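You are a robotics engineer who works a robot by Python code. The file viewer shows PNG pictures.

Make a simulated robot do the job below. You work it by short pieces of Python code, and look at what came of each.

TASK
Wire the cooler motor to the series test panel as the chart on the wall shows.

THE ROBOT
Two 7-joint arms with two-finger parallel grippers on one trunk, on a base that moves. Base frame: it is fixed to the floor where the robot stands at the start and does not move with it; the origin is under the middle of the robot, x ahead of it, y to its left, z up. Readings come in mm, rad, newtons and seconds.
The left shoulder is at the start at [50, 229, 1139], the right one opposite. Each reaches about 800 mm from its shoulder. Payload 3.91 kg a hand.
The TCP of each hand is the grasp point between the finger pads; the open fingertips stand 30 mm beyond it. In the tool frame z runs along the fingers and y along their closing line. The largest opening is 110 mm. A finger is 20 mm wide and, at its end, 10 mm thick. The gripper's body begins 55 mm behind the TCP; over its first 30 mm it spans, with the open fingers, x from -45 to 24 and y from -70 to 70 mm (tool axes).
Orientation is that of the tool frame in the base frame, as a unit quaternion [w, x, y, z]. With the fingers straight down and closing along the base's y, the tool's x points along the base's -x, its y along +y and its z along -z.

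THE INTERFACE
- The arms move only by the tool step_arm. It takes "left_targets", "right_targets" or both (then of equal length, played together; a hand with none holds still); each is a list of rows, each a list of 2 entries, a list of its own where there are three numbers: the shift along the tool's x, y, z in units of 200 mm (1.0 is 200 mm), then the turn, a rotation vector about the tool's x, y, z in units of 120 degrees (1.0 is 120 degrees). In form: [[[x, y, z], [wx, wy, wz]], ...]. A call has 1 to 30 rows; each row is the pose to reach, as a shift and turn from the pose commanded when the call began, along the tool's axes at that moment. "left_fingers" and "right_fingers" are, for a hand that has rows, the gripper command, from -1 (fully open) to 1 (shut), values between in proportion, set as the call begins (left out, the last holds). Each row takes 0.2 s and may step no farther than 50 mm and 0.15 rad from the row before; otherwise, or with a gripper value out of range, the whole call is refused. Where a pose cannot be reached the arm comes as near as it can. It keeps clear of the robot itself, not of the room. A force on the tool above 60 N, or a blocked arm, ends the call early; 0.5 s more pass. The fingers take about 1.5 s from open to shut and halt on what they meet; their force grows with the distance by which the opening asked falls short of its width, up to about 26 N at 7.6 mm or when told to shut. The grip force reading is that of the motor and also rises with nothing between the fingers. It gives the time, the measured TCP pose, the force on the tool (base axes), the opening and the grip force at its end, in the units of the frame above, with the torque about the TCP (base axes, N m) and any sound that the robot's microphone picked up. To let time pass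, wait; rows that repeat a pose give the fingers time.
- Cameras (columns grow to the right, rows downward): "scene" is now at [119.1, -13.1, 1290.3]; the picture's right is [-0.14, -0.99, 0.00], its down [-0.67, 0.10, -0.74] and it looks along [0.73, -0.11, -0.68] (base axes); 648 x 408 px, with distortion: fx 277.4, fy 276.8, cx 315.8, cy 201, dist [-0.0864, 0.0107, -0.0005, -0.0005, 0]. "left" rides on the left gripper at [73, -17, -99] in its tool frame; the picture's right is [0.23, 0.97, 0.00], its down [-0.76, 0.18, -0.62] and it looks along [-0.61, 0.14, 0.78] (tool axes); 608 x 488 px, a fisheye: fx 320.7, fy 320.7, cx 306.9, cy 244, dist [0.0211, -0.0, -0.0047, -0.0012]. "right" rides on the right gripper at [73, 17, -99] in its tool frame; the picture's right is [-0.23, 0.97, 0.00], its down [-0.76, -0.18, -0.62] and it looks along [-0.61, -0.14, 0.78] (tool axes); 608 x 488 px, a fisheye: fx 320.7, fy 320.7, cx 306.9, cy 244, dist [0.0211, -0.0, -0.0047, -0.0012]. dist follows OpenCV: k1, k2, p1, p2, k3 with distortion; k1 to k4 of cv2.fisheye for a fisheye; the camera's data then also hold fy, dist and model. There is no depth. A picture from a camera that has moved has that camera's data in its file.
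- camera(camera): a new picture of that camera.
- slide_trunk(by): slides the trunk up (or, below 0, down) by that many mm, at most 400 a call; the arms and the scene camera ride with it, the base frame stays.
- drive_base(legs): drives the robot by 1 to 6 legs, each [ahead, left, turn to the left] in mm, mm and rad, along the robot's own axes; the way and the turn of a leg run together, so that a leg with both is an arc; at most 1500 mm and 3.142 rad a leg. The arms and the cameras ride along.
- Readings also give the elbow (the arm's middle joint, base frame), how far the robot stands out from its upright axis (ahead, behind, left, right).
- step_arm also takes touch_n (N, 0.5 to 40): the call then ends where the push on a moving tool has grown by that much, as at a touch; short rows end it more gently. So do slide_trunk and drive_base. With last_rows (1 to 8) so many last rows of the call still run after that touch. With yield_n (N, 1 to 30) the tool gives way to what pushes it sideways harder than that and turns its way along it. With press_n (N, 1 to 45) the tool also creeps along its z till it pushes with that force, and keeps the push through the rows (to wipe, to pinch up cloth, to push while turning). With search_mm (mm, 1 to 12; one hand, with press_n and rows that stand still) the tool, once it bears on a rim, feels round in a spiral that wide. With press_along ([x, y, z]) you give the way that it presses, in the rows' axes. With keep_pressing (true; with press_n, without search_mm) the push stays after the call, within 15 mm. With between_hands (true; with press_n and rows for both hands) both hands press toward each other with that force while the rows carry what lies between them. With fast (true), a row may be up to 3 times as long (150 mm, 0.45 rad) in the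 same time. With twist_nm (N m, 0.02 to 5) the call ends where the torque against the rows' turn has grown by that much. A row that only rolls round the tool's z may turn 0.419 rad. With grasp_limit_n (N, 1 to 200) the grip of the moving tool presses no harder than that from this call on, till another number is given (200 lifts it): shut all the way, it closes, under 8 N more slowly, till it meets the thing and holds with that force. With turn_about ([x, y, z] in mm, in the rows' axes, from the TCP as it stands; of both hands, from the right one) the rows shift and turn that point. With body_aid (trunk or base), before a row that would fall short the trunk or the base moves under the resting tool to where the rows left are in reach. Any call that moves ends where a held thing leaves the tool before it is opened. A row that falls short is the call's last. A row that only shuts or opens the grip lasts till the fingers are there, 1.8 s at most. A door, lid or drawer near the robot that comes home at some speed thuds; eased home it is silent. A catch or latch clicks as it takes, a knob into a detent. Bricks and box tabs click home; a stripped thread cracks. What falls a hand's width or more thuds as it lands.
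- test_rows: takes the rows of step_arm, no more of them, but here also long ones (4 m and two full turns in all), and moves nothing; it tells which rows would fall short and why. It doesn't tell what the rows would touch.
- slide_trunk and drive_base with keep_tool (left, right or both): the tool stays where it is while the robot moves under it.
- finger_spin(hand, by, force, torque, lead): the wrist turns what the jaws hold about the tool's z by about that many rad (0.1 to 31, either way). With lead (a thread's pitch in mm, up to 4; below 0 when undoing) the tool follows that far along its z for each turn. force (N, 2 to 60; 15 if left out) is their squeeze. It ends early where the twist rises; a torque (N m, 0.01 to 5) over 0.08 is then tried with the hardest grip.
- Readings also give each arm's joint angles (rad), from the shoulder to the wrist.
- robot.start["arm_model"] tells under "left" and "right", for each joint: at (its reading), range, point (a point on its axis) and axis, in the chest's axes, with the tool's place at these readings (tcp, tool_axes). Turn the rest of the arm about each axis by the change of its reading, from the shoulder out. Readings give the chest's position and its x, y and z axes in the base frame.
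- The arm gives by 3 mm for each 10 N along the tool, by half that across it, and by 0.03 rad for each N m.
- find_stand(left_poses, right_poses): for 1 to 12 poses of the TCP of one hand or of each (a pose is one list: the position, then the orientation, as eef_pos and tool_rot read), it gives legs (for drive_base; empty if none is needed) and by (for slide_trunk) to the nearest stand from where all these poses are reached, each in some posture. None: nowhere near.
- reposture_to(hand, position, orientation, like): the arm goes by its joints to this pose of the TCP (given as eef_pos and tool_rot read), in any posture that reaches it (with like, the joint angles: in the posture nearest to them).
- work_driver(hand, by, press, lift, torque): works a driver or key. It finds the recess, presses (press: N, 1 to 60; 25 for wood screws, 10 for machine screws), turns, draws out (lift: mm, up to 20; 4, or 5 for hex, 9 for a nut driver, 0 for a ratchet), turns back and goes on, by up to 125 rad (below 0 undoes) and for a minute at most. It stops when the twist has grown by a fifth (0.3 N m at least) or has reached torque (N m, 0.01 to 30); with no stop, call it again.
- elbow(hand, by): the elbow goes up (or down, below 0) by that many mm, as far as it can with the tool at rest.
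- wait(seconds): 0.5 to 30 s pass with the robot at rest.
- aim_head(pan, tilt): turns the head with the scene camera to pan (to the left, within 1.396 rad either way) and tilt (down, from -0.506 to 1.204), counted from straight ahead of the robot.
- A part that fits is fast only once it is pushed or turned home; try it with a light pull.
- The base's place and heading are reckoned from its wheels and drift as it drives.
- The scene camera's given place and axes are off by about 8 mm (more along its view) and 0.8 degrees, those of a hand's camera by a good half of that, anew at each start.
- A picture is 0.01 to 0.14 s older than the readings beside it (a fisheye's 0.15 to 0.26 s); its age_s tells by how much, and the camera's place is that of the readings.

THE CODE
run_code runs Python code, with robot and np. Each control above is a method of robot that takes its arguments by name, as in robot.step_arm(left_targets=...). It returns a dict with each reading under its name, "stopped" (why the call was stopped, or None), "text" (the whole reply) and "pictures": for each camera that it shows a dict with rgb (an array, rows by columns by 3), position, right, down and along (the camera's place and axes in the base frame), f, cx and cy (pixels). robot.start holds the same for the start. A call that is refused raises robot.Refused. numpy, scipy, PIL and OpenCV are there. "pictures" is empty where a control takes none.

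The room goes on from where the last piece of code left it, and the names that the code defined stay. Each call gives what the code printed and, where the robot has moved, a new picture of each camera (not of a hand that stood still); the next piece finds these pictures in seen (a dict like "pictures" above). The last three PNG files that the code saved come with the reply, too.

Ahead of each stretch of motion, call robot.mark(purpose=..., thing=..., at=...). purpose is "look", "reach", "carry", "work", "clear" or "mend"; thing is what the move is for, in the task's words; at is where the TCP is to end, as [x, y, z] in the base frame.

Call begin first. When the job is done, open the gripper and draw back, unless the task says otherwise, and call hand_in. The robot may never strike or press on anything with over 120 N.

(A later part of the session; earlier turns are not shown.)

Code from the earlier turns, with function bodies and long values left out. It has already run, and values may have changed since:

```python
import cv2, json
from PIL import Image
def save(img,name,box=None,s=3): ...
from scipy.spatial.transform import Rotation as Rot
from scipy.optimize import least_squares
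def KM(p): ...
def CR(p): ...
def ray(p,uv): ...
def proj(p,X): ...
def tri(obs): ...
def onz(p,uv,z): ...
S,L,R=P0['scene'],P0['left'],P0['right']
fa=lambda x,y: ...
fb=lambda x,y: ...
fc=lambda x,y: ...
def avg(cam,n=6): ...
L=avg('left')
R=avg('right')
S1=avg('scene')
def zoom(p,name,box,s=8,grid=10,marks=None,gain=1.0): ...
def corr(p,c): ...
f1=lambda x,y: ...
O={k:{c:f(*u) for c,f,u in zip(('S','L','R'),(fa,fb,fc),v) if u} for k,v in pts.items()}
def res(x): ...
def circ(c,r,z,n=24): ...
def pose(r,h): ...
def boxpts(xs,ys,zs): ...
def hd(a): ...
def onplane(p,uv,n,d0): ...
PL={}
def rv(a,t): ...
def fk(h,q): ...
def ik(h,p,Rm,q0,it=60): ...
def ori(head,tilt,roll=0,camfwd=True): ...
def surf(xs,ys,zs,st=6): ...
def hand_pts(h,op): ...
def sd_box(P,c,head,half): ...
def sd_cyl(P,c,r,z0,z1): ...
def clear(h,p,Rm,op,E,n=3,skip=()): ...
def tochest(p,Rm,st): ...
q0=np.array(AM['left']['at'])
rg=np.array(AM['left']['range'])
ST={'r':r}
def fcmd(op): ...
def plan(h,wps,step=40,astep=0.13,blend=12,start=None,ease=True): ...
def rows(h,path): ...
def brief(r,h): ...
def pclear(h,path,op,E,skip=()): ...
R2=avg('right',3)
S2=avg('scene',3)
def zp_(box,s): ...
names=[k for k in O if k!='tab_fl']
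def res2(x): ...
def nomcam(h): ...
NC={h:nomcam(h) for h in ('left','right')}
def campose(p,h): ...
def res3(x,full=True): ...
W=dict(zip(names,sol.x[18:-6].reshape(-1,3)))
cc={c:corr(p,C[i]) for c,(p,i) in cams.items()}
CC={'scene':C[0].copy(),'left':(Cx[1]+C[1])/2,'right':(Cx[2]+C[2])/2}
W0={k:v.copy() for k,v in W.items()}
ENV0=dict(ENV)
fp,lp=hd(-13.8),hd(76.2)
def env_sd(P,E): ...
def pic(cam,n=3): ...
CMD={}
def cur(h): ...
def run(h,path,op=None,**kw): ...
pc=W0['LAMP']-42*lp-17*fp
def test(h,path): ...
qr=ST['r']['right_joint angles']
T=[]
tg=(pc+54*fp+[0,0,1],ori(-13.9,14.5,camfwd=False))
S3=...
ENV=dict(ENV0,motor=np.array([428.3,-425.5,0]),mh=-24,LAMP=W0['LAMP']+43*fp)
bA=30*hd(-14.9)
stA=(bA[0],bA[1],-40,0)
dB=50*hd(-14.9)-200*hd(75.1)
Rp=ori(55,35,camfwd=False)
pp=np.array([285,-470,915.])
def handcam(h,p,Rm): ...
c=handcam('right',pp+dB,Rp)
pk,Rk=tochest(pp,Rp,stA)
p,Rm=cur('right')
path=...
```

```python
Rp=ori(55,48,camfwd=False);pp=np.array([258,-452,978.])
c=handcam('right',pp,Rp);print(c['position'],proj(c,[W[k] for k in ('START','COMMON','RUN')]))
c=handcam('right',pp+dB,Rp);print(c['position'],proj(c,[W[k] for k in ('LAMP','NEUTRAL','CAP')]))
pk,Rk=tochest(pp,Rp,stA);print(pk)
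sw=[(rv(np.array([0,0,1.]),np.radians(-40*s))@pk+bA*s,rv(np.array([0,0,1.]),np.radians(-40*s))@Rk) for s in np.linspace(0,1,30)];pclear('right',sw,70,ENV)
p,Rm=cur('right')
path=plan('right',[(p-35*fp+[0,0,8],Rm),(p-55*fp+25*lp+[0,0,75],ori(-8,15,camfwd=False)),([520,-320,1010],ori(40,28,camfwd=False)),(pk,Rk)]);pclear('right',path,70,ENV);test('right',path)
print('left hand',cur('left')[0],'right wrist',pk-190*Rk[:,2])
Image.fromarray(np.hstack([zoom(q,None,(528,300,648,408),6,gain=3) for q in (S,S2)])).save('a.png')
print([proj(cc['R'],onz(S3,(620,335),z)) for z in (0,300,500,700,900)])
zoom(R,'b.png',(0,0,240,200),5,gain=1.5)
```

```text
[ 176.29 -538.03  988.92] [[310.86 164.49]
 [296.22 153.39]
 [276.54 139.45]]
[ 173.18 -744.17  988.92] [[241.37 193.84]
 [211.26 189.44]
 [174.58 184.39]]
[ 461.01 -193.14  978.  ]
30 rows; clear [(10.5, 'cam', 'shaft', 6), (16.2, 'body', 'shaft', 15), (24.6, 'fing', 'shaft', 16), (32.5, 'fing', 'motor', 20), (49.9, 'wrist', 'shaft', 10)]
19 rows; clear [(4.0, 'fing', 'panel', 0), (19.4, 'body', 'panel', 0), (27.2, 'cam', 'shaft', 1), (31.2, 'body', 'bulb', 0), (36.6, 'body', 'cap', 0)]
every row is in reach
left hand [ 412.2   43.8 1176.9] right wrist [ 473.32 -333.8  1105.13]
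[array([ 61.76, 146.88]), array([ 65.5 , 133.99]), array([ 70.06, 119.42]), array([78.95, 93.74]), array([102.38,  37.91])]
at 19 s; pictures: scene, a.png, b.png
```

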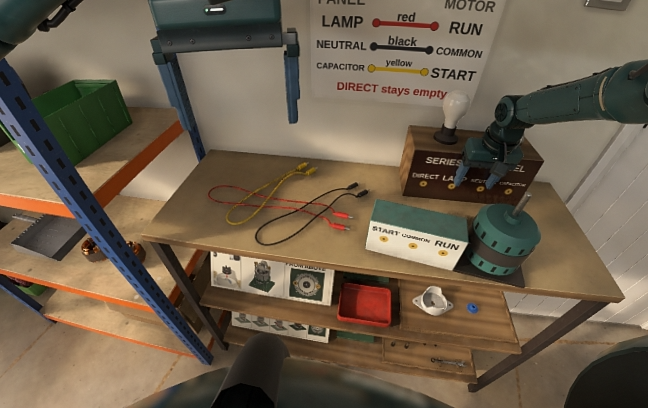

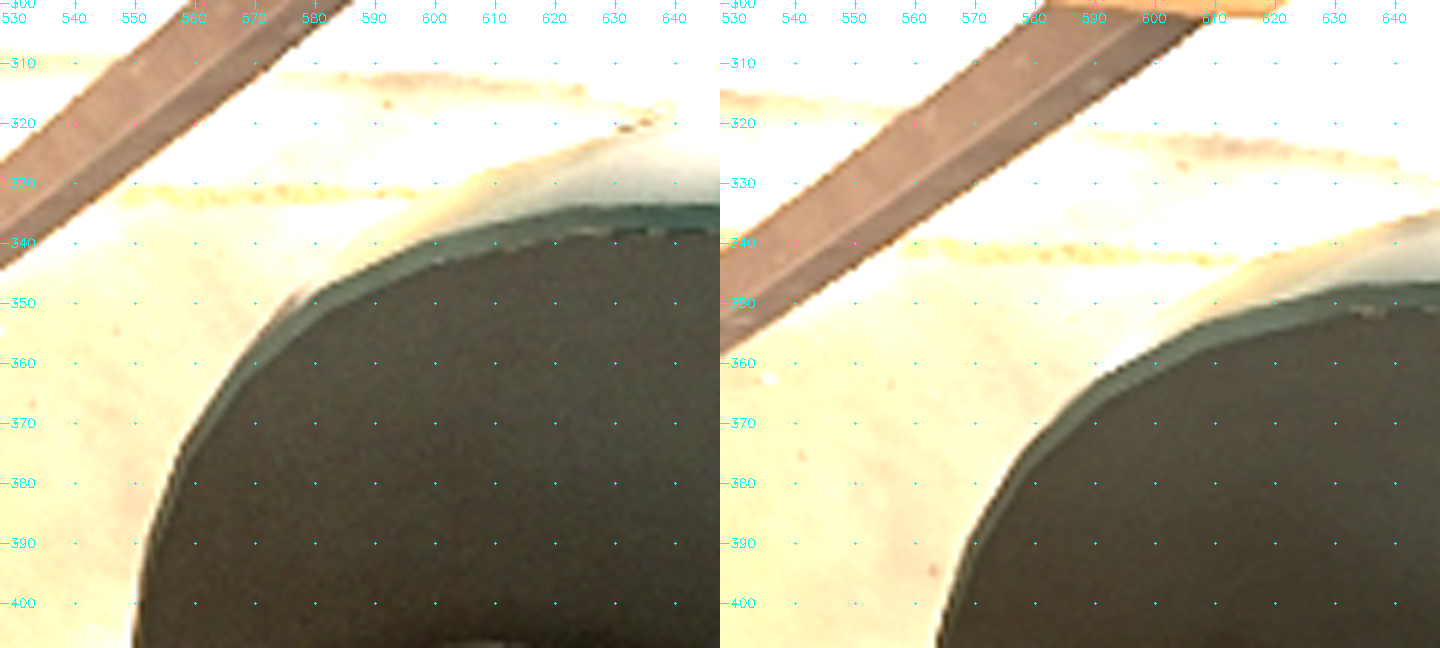

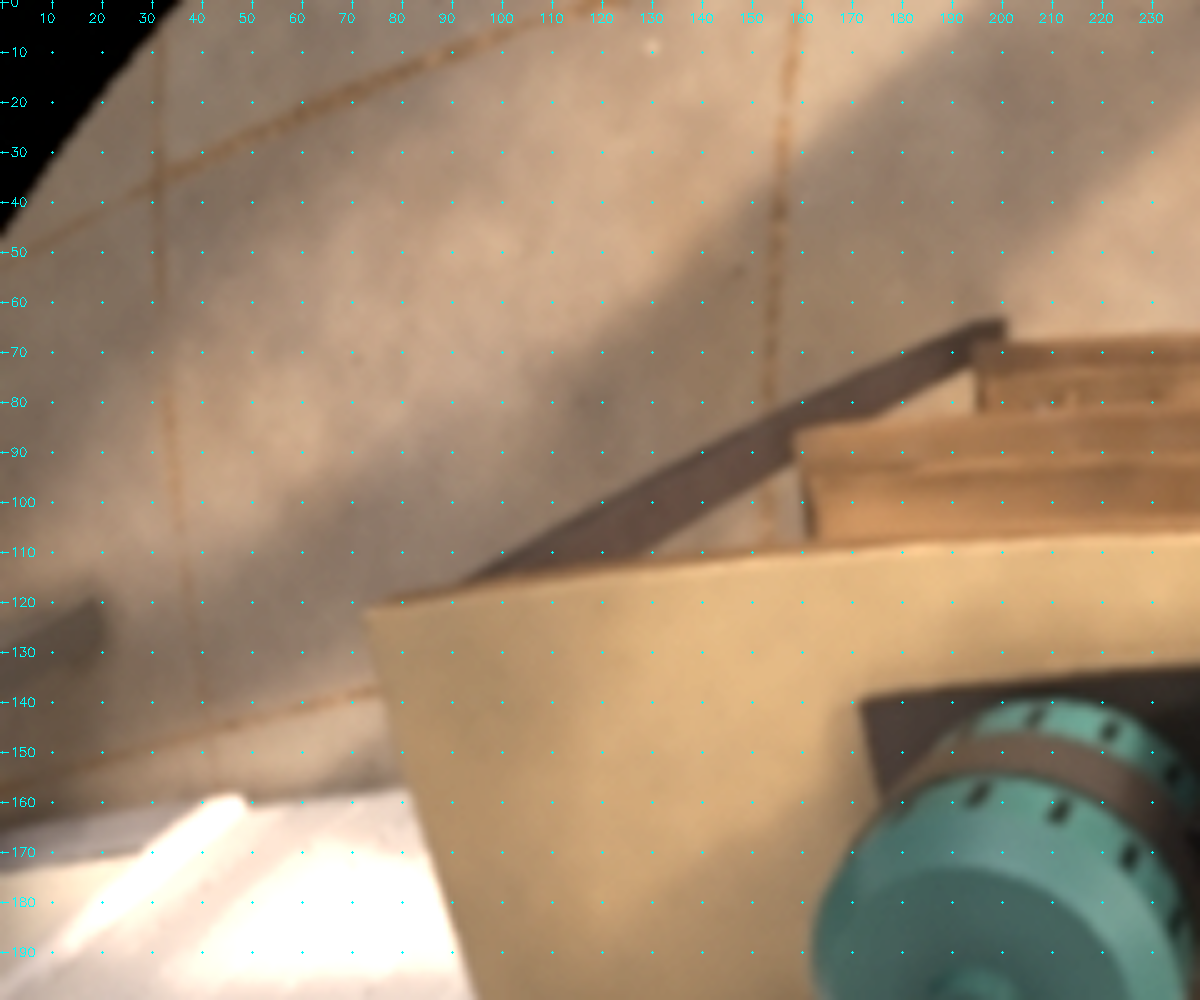

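```python
pk=pk+[0,0,17]
p,Rm=cur('right')
path=plan('right',[(p-35*fp+[0,0,8],Rm),(p-55*fp+25*lp+[0,0,75],ori(-8,15,camfwd=False)),([520,-320,1010],ori(40,28,camfwd=False)),(pk,Rk)])
robot.mark(purpose="clear",thing="series test panel",at=pk.tolist())
r=run('right',path)
Sa=pic('scene');La=pic('left');Ra=pic('right')
if not r['stopped']:
    robot.mark(purpose="reach",thing="yellow lead's plug",at=(W['yel1']+[0,0,22]).tolist())
    r=robot.drive_base(legs=[[30,0,float(np.radians(-40))]]);print(r['text'])
    ST['r']=robot.aim_head(pan=0.42,tilt=0.75);CMD.clear()
```

```text
t 22.9 pos [461.3, -193.5, 994.6] F [0.4, 0.3, 0.3] T [-0.02, -0.01, 0.01] op 69.4 0.0 q [-1.145, 2.159, 0.934, 1.681, 2.66, -1.007, -1.459] elbow [224.4, -476.8, 1203.7] chest [0.5, 0.3, 1138.4] stop None ["right joints allow a turn about the tool's z of: [4.538, -1.571]"]
  err [ 0.29 -0.36 -0.4 ] [ 0.05 -0.06  0.12]
t: 25.2
left_eef_pos: [372.3, -241.1, 1176.0]
left_tool_rot: [0.001, 0.341, 0.94, -0.001]
left_force: [0.2, 0.4, -1.0]
left_torque: [-0.02, 0.02, -0.01]
left_opening: 110.1
left_gripper_force: 0.1
left_joint angles: [1.895, 0.307, -1.253, 1.531, -1.251, 1.981, -1.801]
left_elbow: [481.8, 11.0, 1240.1]
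right_eef_pos: [256.9, -453.0, 994.7]
right_tool_rot: [0.359, -0.423, 0.81, 0.188]
right_force: [-0.1, 0.4, 0.3]
right_torque: [-0.02, -0.05, 0.0]
right_opening: 69.4
right_gripper_force: 0.0
right_joint angles: [-1.145, 2.157, 0.934, 1.682, 2.66, -1.005, -1.457]
right_elbow: [-108.2, -522.0, 1205.8]
trunk travel left (down, up): [-359.0, 144.0]
robot x, y, heading: [27.1, -11.2, -0.697]
stands out: [525.0, 295.0, 372.0, 550.0]
chest position: [27.4, -9.9, 1139.5]
chest axes: [[0.7676, -0.6409, -0.0001], [0.6409, 0.7676, -0.0002], [0.0002, 0.0, 1.0]]
head pan, tilt: [-0.098, 0.75]
at 27 s; pictures: scene, right, left
```

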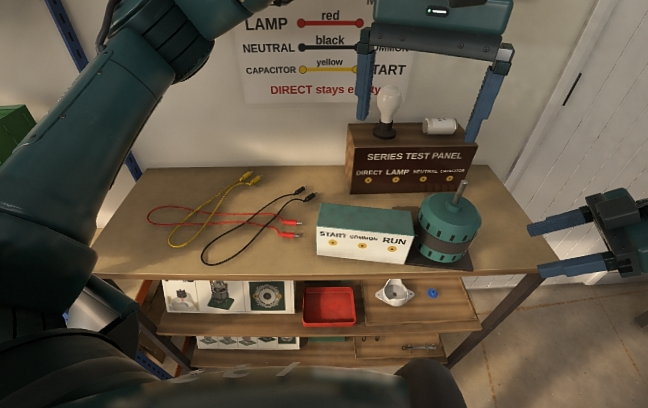

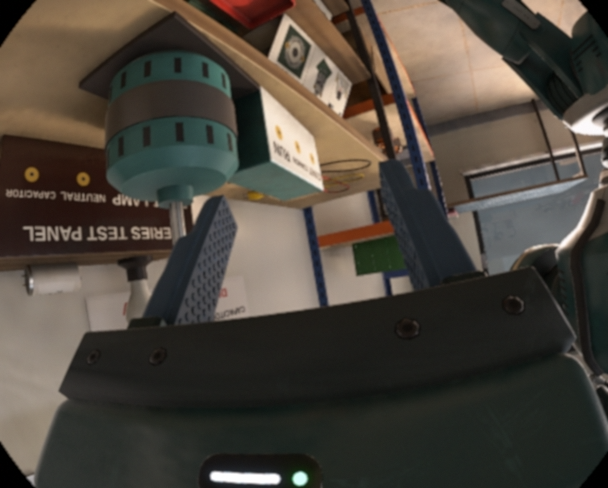

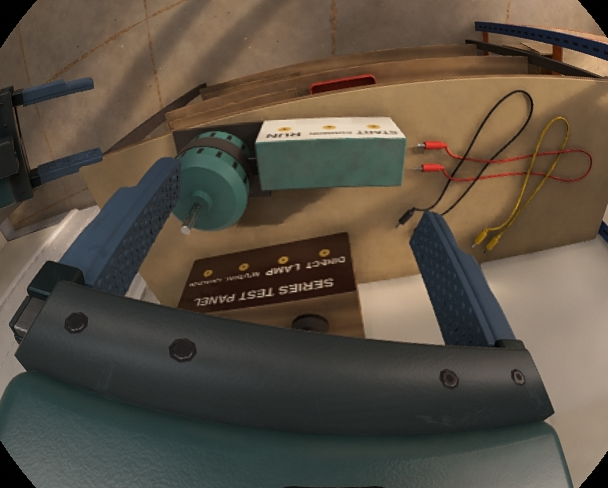

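```python
Sb,Lb,Rb=pic('scene',5),pic('left',5),pic('right',5)
def rect(p,X,ex,ey,half=(16,16),res=0.2):
    a=np.arange(-half[0],half[0]+1e-6,res);b=np.arange(-half[1],half[1]+1e-6,res);A,B=np.meshgrid(a,b)
    Pw=X+A[...,None]*ex+B[...,None]*ey;uv=proj(p,Pw.reshape(-1,3)).reshape(*A.shape,2).astype(np.float32)
    return cv2.remap(p['rgb'],uv[...,0],uv[...,1],cv2.INTER_CUBIC),Pw
def ring(p,X,head,half=20):
    img,Pw=rect(p,X,-hd(head+90),np.array([0,0,-1.]),(half,half));f=img.astype(float);y=f[...,0]*.5+f[...,1]*.5-f[...,2]
    bg=np.median(y);top=np.percentile(y,95);m=(y>(bg+top)/2).astype(np.uint8)
    cs=cv2.findContours(m,cv2.RETR_EXTERNAL,cv2.CHAIN_APPROX_NONE)[0];c=max(cs,key=cv2.contourArea);Mo=cv2.moments(c)
    cx,cy=Mo['m10']/Mo['m00'],Mo['m01']/Mo['m00'];Xc=X+(cx*.2-half)*-hd(head+90)+(cy*.2-half)*np.array([0,0,-1.])
    img=img.copy();cv2.drawContours(img,[c],-1,(0,255,0),1);cv2.drawMarker(img,(int(cx),int(cy)),(0,255,0),0,7)
    return proj(p,Xc),2*np.sqrt(Mo['m00']/np.pi)*.2,img
SOBS={};ims=[]
for k,hh,cs in [('START',-24,(Sb,Lb,Rb)),('COMMON',-24,(Sb,Lb,Rb)),('RUN',-24,(Sb,Lb,Rb)),('DIRECT',-13.8,(Sb,Lb)),('LAMP',-13.8,(Sb,Lb)),('NEUTRAL',-13.8,(Sb,Lb,Rb)),('CAP',-13.8,(Sb,Lb,Rb))]:
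    o=[]
    for p in cs:
        uv,d,im=ring(p,W[k],hh,24);o.append((p,uv));ims.append(im);print('  ',round(d,1),uv-proj(p,W[k]))
    SOBS[k]=o;x,e=tri(o);print(k,x,x-W[k],e)
while len(ims)%7: ims.append(ims[0]*0)
Image.fromarray(np.vstack([np.hstack(ims[i:i+7]) for i in range(0,len(ims),7)])).save('a.png')
def plugview(p,c,head,half=(45,22),res=0.125,gain=1.5,tick=True):
    img,_=rect(p,c,hd(head),-hd(head+90),half,res);img=np.clip(img*gain,0,255).astype(np.uint8)
    for x in range(-40,41,10):
        for y in range(-20,21,10):
            if abs(x)<half[0] and abs(y)<half[1]: cv2.drawMarker(img,(int((x+half[0])/res),int((y+half[1])/res)),(0,255,255),0,11 if x==y==0 else 4,1)
    return img
Image.fromarray(np.vstack([np.hstack([plugview(p,W[k]*[1,1,0]+[0,0,804.5],PL[k][1],res=.2) for p in (La,Lb,Sb)]) for k in PL])).save('b.png')
```

```text
19.6 [-1.25  0.22]
   20.2 [ 1.66 -2.51]
   18.2 [3.44 2.66]
START [ 464.27 -185.15  849.52] [-3.49  3.46  4.66] [[0.3, -0.0], [0.4, 0.4], [0.3, -0.3]]
   19.5 [-1.28 -0.06]
   20.0 [ 1.9  -1.95]
   19.9 [4.06 3.3 ]
COMMON [ 439.96 -239.68  849.75] [-2.69  4.13  4.99] [[0.2, -0.0], [0.3, 0.1], [0.2, -0.2]]
   19.8 [-1.31  0.04]
   20.1 [ 2.08 -2.04]
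   19.8 [5.06 3.99]
RUN [ 415.88 -294.16  849.78] [-2.46  5.03  5.07] [[0.1, -0.1], [0.1, 0.1], [0.2, -0.2]]
   19.8 [-1.34 -0.64]
   19.2 [ 2.02 -0.6 ]
DIRECT [ 631.73 -335.35  852.7 ] [-4.03  5.86  6.08] [[0.2, 0.1], [0.3, 0.1]]
   19.4 [-1.56 -0.75]
   19.2 [ 2.47 -0.46]
LAMP [ 613.97 -404.65  853.86] [-4.24  8.04  7.24] [[0.1, 0.0], [0.1, 0.0]]
   19.4 [-1.37 -0.9 ]
   19.4 [ 2.17 -0.02]
   19.4 [3.46 2.96]
NEUTRAL [ 600.54 -478.9   850.35] [-0.11  5.27  3.73] [[0.0, 0.1], [-0.1, 0.4], [0.3, -0.3]]
   19.6 [-1.52 -1.1 ]
   19.2 [2.45 0.25]
   19.0 [4.11 3.37]
CAP [ 583.83 -549.62  850.42] [0.74 6.02 3.8 ] [[-0.1, 0.2], [-0.2, 0.4], [0.3, -0.2]]
at 27 s; pictures: a.png, b.png
```

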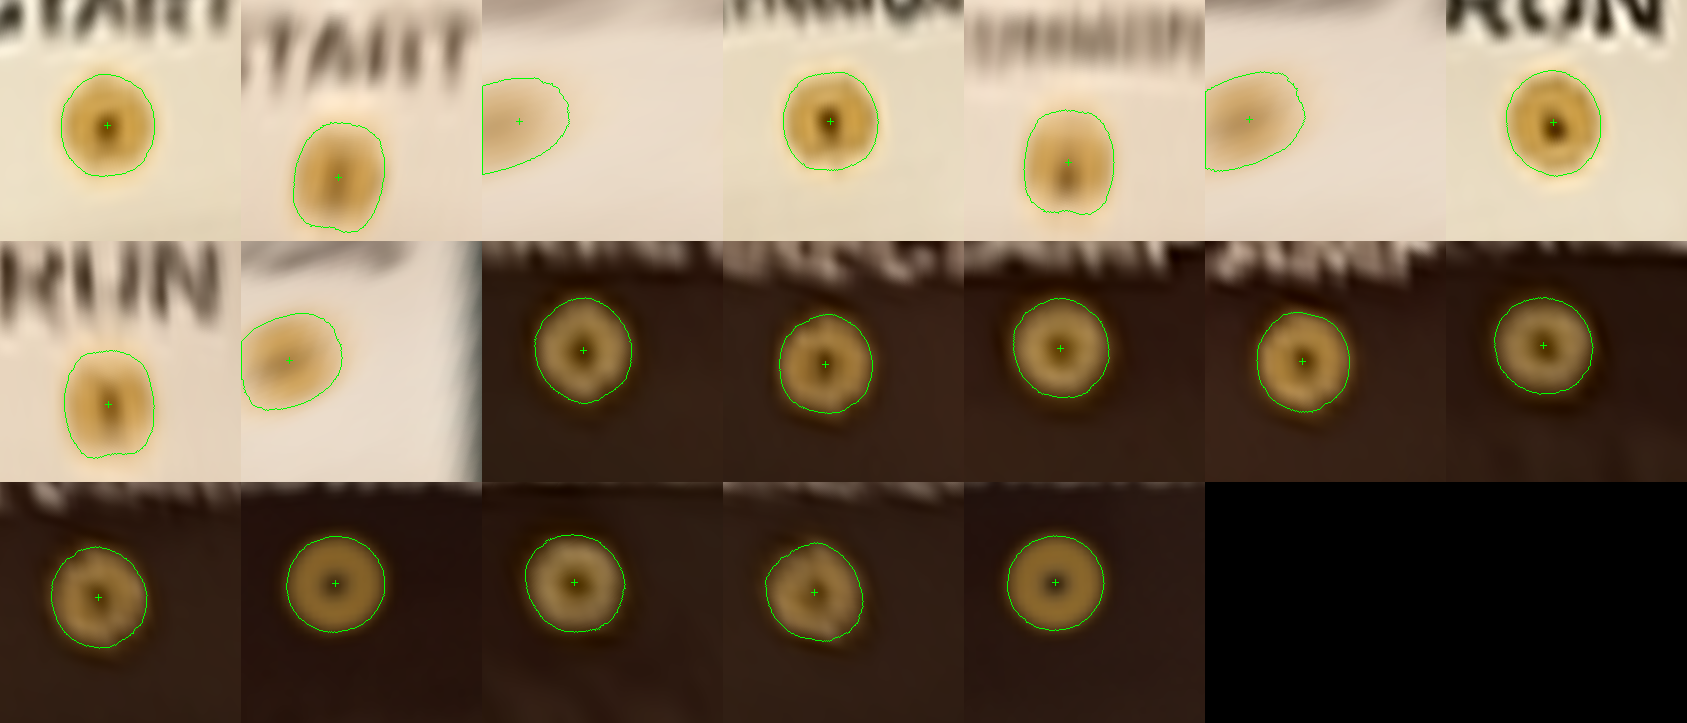

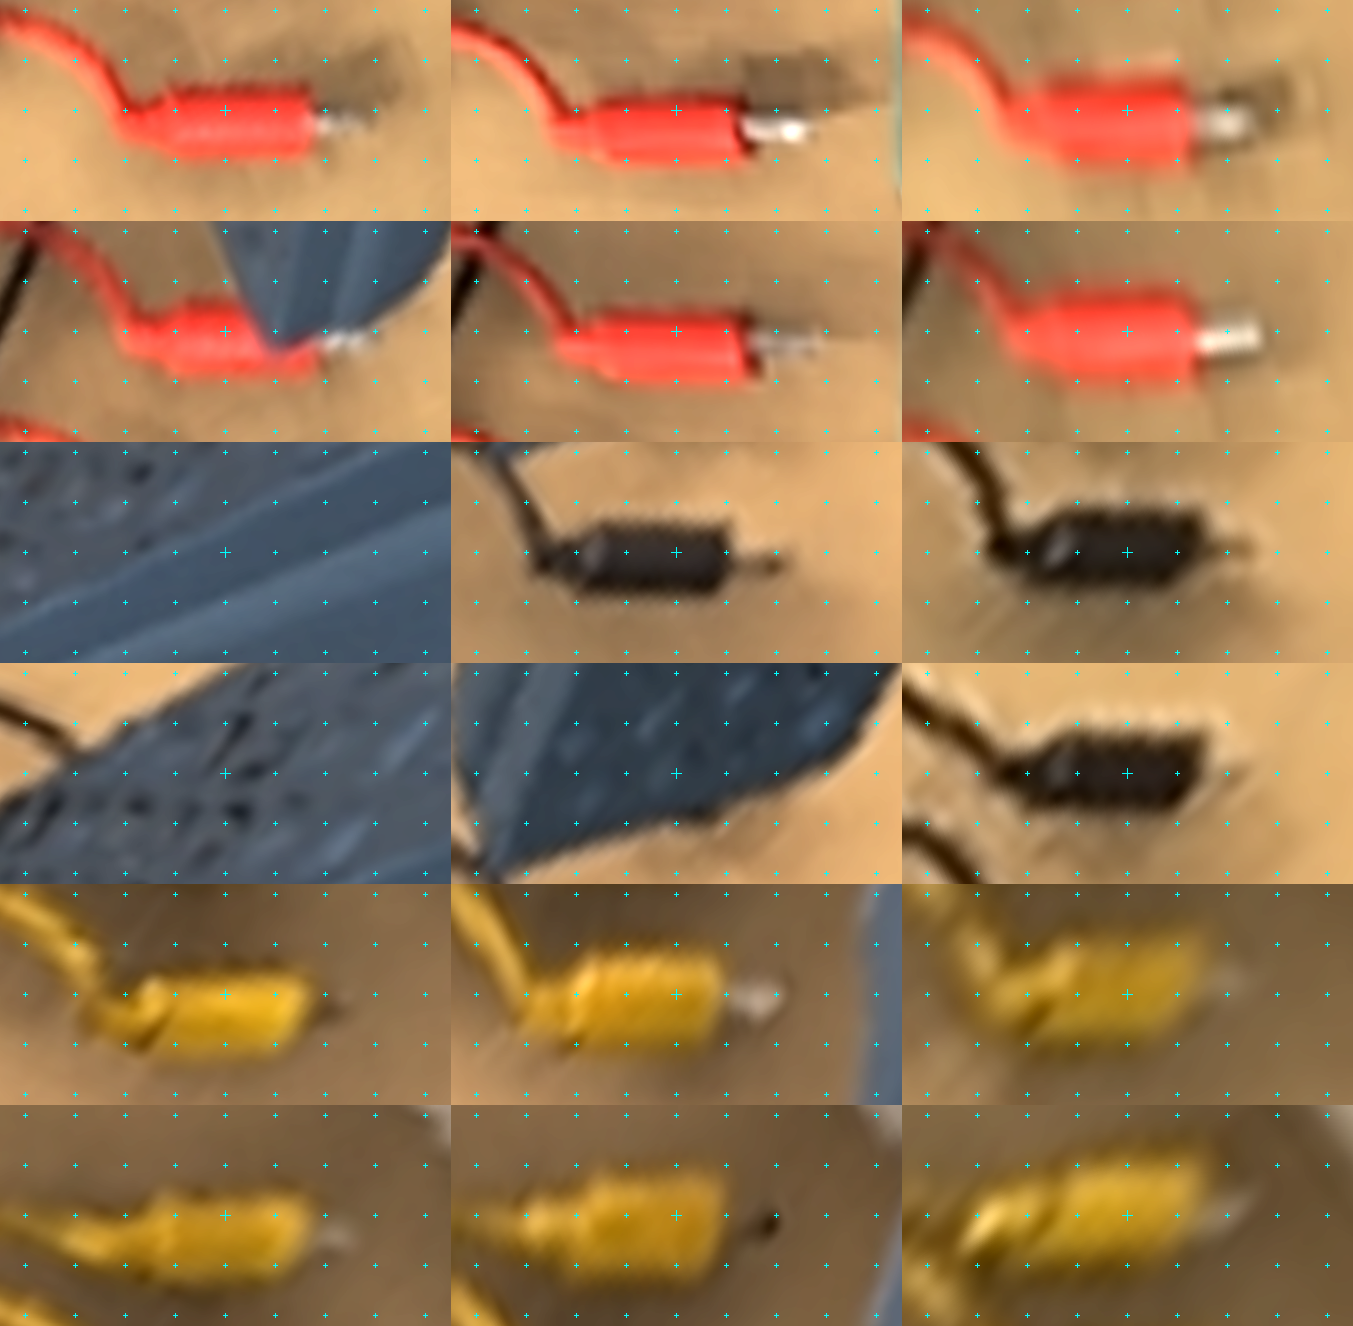

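```python
for k in SOBS: W[k]=tri(SOBS[k])[0]
for k in ('START','COMMON','RUN'):
    SOBS[k]=[(p,ring(p,W[k],-24,22)[0]) for p in (Sb,Lb,Rb)];W[k],e=tri(SOBS[k]);print(k,W[k],e)
W['LAMP']=W['NEUTRAL']+72.7*lp;W['DIRECT']=W['NEUTRAL']+145.4*lp
ENV=dict(ENV,zt=801,LAMP=W['LAMP'].copy(),motor=np.array([427,-419.5,0]))
TILT=21
def gpose(c,head,tilt=TILT): return np.array(c)-12*hd(head)+[0,0,26.3],ori(head,tilt)
c=np.array([776.5,-57,807.5]);pg,Rg=gpose(c,-50)
pre=pg-60*Rg[:,2]
path=plan('left',[([580,-110,1060],ori(225,5)),(pre,Rg)],astep=.14,blend=40);pclear('left',path,60,ENV)
if test('left',path):
    robot.mark(purpose="reach",thing="yellow lead's plug",at=pg.tolist())
    r=run('left',path,30)
    L1=pic('left');Image.fromarray(plugview(L1,c,-50,res=.08)).save('a.png')
```

```text
START [ 463.64 -184.94  850.23] [[0.3, 0.0], [0.4, 0.1], [0.1, -0.1]]
COMMON [ 439.74 -239.57  850.1 ] [[0.2, -0.1], [0.3, 0.0], [0.1, -0.1]]
RUN [ 415.82 -294.12  849.89] [[0.1, -0.1], [0.1, 0.0], [0.2, -0.2]]
23 rows; clear [(57.2, 'fing', 'table', 22), (124.0, 'body', 'table', 22), (132.8, 'fing', 'box', 14), (171.2, 'fing', 'panel', 11), (177.9, 'body', 'box', 17)]
every row is in reach
t 31.5 pos [755.8, -31.7, 890.9] F [-0.1, 0.8, 0.4] T [0.0, -0.02, 0.02] op 30.6 0.1 q [1.536, 1.077, -1.756, 1.248, -1.51, 0.998, -0.014] elbow [505.9, 230.9, 1129.4] chest [27.4, -10.0, 1139.5] stop None ["left joints allow a turn about the tool's z of: [2.967, -2.967]"]
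  err [ 0.83 -0.36  1.09] [ 0.07  0.38 -0.05]
at 32 s; pictures: scene, left, a.png
```

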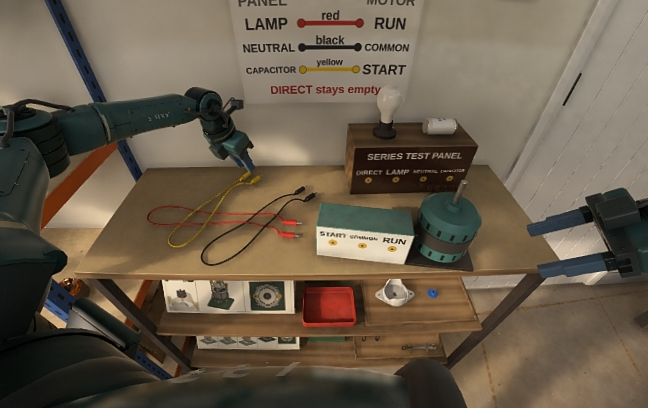

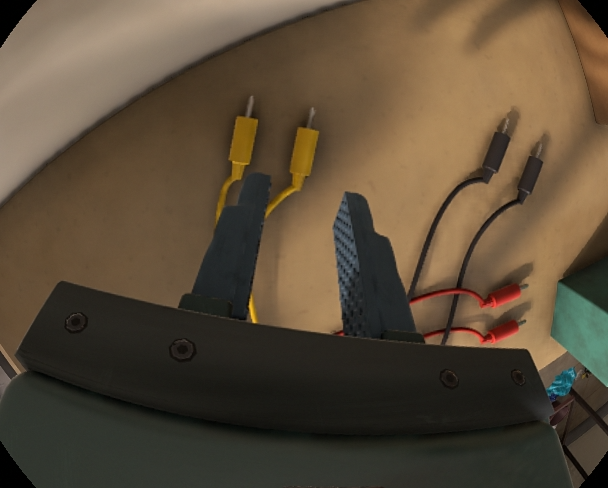

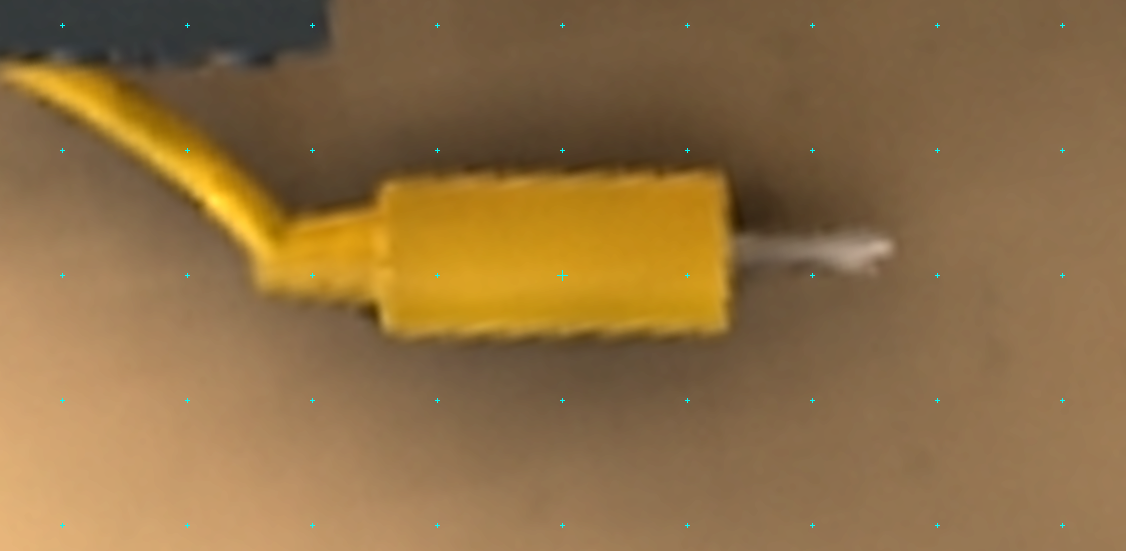

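```python
def colmask(img,col):
    f=img.astype(float);r_,g_,b_=f[...,0],f[...,1],f[...,2]
    if col=='yel': s=(r_+g_)/2/(b_+12)
    elif col=='red': s=r_/(g_+12)
    else: s=-(r_+g_-b_)
    s=np.log(s+1e-3) if col!='blk' else s
    h,w=s.shape;fg=np.median(s[h//2-10:h//2+10,w//2-25:w//2+25]);bg=np.median(s)
    return (s>(fg+bg)/2).astype(np.uint8)
def fitplug(p,c,head,col):
    c=np.array(c,float)
    for it in range(2):
        img,_=rect(p,c,hd(head),-hd(head+90),(32,18),.2);m=colmask(img,col)
        m=cv2.morphologyEx(m,cv2.MORPH_CLOSE,np.ones((7,7),np.uint8))
        mb=cv2.GaussianBlur(m.astype(np.float32),(0,0),3);yy,xx=np.mgrid[:m.shape[0]:2,:m.shape[1]:2];X=xx*.2-32;Y=-(yy*.2-18);mb=mb[::2,::2]
        def f(v):
            a=(X-v[0])*np.cos(v[2])+(Y-v[1])*np.sin(v[2]);b=-(X-v[0])*np.sin(v[2])+(Y-v[1])*np.cos(v[2])
            d=np.maximum(np.abs(a+v[5]*b)-v[3]/2,np.abs(b)-v[4]/2);w=~((np.abs(b)<4.6)&(a<-9))
            return (w*(1/(1+np.exp(np.clip(d/.4,-30,30)))-mb)).ravel()
        v=least_squares(f,[0,0,0,28,12.5,0]).x
        c=c+v[0]*hd(head)+v[1]*hd(head+90);head+=np.degrees(v[2])
    return c,head,v[3:5]
PE={}
for k in PL:
    c0=W[k]*[1,1,0]+[-4,3,807.5];o=[]
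    for p in (L1,Lb,Sb):
        if k=='blk2' and p is Lb: continue
        c1,h1,sz=fitplug(p,c0,PL[k][1],k[:3]);o.append((p,proj(p,c1)));print('  ',c1,round(h1,1),sz)
        if p is L1: PE[k]=(c1,h1)
    print(k,*tri(o))
```

```text
[ 555.02 -107.62  807.5 ] -112.3 [31.41 16.54]
   [ 544.71 -105.42  807.5 ] -112.2 [28.1 13.1]
   [ 545.89 -103.51  807.5 ] -113.2 [28.77 15.74]
red1 [ 548.75 -105.74  803.  ] [[-2.5, 2.7], [-0.5, 1.2], [0.9, 0.2]]
   [ 590.84 -121.94  807.5 ] -112.2 [31.49 15.06]
   [ 581.16 -119.68  807.5 ] -113.0 [28.62 13.5 ]
   [ 582.99 -117.72  807.5 ] -111.6 [30.17 17.64]
red2 [ 585.8  -120.13  803.29] [[-2.7, 3.0], [-0.4, 1.3], [0.9, 0.2]]
   [ 667.48 -186.67  807.5 ] -61.6 [32.07 16.88]
   [ 656.88 -187.53  807.5 ] -59.6 [28.98 13.68]
   [ 658.59 -187.24  807.5 ] -59.2 [31.31 15.5 ]
blk1 [ 663.37 -188.68  802.07] [[-1.2, 2.0], [-0.4, 1.3], [0.1, 0.3]]
   [ 699.48 -162.85  807.5 ] -65.0 [47.01 14.92]
   [ 692.36 -167.45  807.5 ] -60.3 [30.79 15.26]
blk2 [ 697.15 -167.28  802.61] [[1.4, -1.1], [-0.4, 0.3]]
   [777.56 -55.58 807.5 ] -49.1 [27.06 11.93]
   [769.45 -56.59 807.5 ] -52.0 [24.32 14.17]
   [770.04 -53.02 807.5 ] -51.2 [32.29 15.3 ]
yel1 [776.94 -54.38 801.37] [[-1.7, 1.7], [0.2, 0.4], [0.5, 0.2]]
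   [804.66 -31.38 807.5 ] -51.3 [28.  12.5]
   [798.89 -32.97 807.5 ] -48.3 [23.08 13.29]
   [799.5  -32.46 807.5 ] -43.9 [23.98 14.38]
yel2 [804.74 -31.45 803.06] [[0.8, -0.2], [-0.0, 0.4], [-0.2, 0.2]]
at 32 s; pictures: none, as the robot has not moved
```

```python
def uncorr(p,c):
    q=dict(p);M=CR(p)@Rot.from_rotvec(c[3:]).as_matrix().T;q['position']=p['position']-M@c[:3];q['right'],q['down'],q['along']=M.T;return q
def pic(cam,n=3):
    a=avg(cam,n);p=corr(a,CC[cam]);p['raw']=a;return p
for p,cn in ((Sa,'scene'),(La,'left'),(Ra,'right'),(Sb,'scene'),(Lb,'left'),(Rb,'right'),(L1,'left')): p['raw']=uncorr(p,CC[cn])
print(La['raw']['position'],L['position'],campose(L1['raw'],'left')[0]-pre,np.degrees(Rot.from_matrix(campose(L1['raw'],'left')[1]@Rg.T).as_rotvec()))
V={'S':(S,0,0),'L':(L,1,0),'R':(R,2,0),'S1':(S1,0,0),'S2':(S2,0,0),'R2':(R2,2,0),'Sa':(Sa['raw'],0,0),'La':(La['raw'],1,0),'Ra':(Ra['raw'],2,0),
   'Sb':(Sb['raw'],0,1),'Lb':(Lb['raw'],1,1),'Rb':(Rb['raw'],2,1),'L1':(L1['raw'],1,1)}
OB=[]
for k in names:
    if k[:3] in('red','blk','yel'):continue
    for c_,u in O[k].items():OB.append((c_,k+'_0',np.array(u),.3 if k.isupper() else .6))
def cylfit(p,c,head,col,show=None):
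    c=np.array(c,float);an=np.linspace(0,2*np.pi,24,endpoint=False)
    c1,h1,sz=fitplug(p,c,head,col)
    if np.linalg.norm(c1-c)<10 and sz[0]<35 and abs(h1-head)<25:c=c1;head=h1
    img,_=rect(p,c,hd(head),-hd(head+90),(32,18),.2);m=cv2.morphologyEx(colmask(img,col),cv2.MORPH_CLOSE,np.ones((7,7),np.uint8))
    mb=cv2.GaussianBlur(m.astype(np.float32),(0,0),3)[::3,::3];yy,xx=np.mgrid[:m.shape[0]:3,:m.shape[1]:3];Q=np.stack([xx*.2-32,-(yy*.2-18)],-1).reshape(-1,2)
    B=np.array([hd(head),hd(head+90),[0,0,1.]]);o=B@(p['position']-c)
    from scipy.spatial import ConvexHull
    def hull(v,a0,r0,a1,r1):
        P=np.r_[np.c_[np.full(24,a0),r0*np.cos(an),r0*np.sin(an)],np.c_[np.full(24,a1),r1*np.cos(an),r1*np.sin(an)]]@rv(np.array([0,0,1.]),v[2]).T+[v[0],v[1],0]
        return ConvexHull((o+(P-o)*(o[2]/(o[2]-P[:,2]))[:,None])[:,:2])
    sd=lambda H:(Q@H.equations[:,:2].T+H.equations[:,2]).max(1)
    w=(Q[:,0]>-18)&((sd(hull([0,0,0],14,3,28,3))>0))
    def f(v):
        d=np.minimum(sd(hull(v,-14,6.3,14,6.3)),sd(hull(v,-24,2.6,-14,4)))-v[3]
        return w*(1/(1+np.exp(np.clip(d/.4,-30,30)))-mb.ravel())
    v=least_squares(f,[0,0,0,0],diff_step=None,x_scale=[1,1,.1,1],loss='soft_l1',f_scale=.3).x
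    if show is not None:
        H=hull(v,-14,6.3,14,6.3);pts_=H.points[H.vertices];im=np.clip(img*1.4,0,255).astype(np.uint8);cv2.polylines(im,[np.int32(np.round(np.c_[(pts_[:,0]+32)/.2,(18-pts_[:,1])/.2]))],True,(0,255,0),1);show.append(im)
    return c+v[0]*B[0]+v[1]*B[1],head+np.degrees(v[2])
ims=[]
for k in PL:
    for vn in ('L','R','S2','Sb','Lb','L1'):
        if (k,vn) in (('blk2','Lb'),('blk1','L'),('blk2','L'),('red2','L')): ims.append(np.zeros((181,321,3),np.uint8));continue
        p=corr(V[vn][0],CC[('scene','left','right')[V[vn][1]]]);c1,h1=cylfit(p,W[k]*[1,1,0]+[-1,1,803],PL[k][1],k[:3],ims)
        OB.append((vn,k,proj(p,c1),.5))
Image.fromarray(np.vstack([np.hstack(ims[i:i+6]) for i in range(0,36,6)])).save('a.png')
for k,o in SOBS.items():
    for vn,(p,u) in zip(('Sb','Lb','Rb'),o):OB.append((vn,k,u,.2))
Image.fromarray(np.hstack([La['rgb'],Ra['rgb'],np.pad(Sa['rgb'],((0,80),(0,0),(0,0)))])).save('b.png')
Image.fromarray(np.hstack([zoom(L1,None,(230,160,300,230),10,gain=1.8),zoom(L1,None,(320,175,390,245),10,gain=1.8)])).save('c.png')
```

```text
[ 341.3   26.8 1275.2] [ 342.7   26.6 1274.5] [2.31 0.02 0.75] [ 0.07  0.22 -0.22]
at 32 s; pictures: a.png, b.png, c.png
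```

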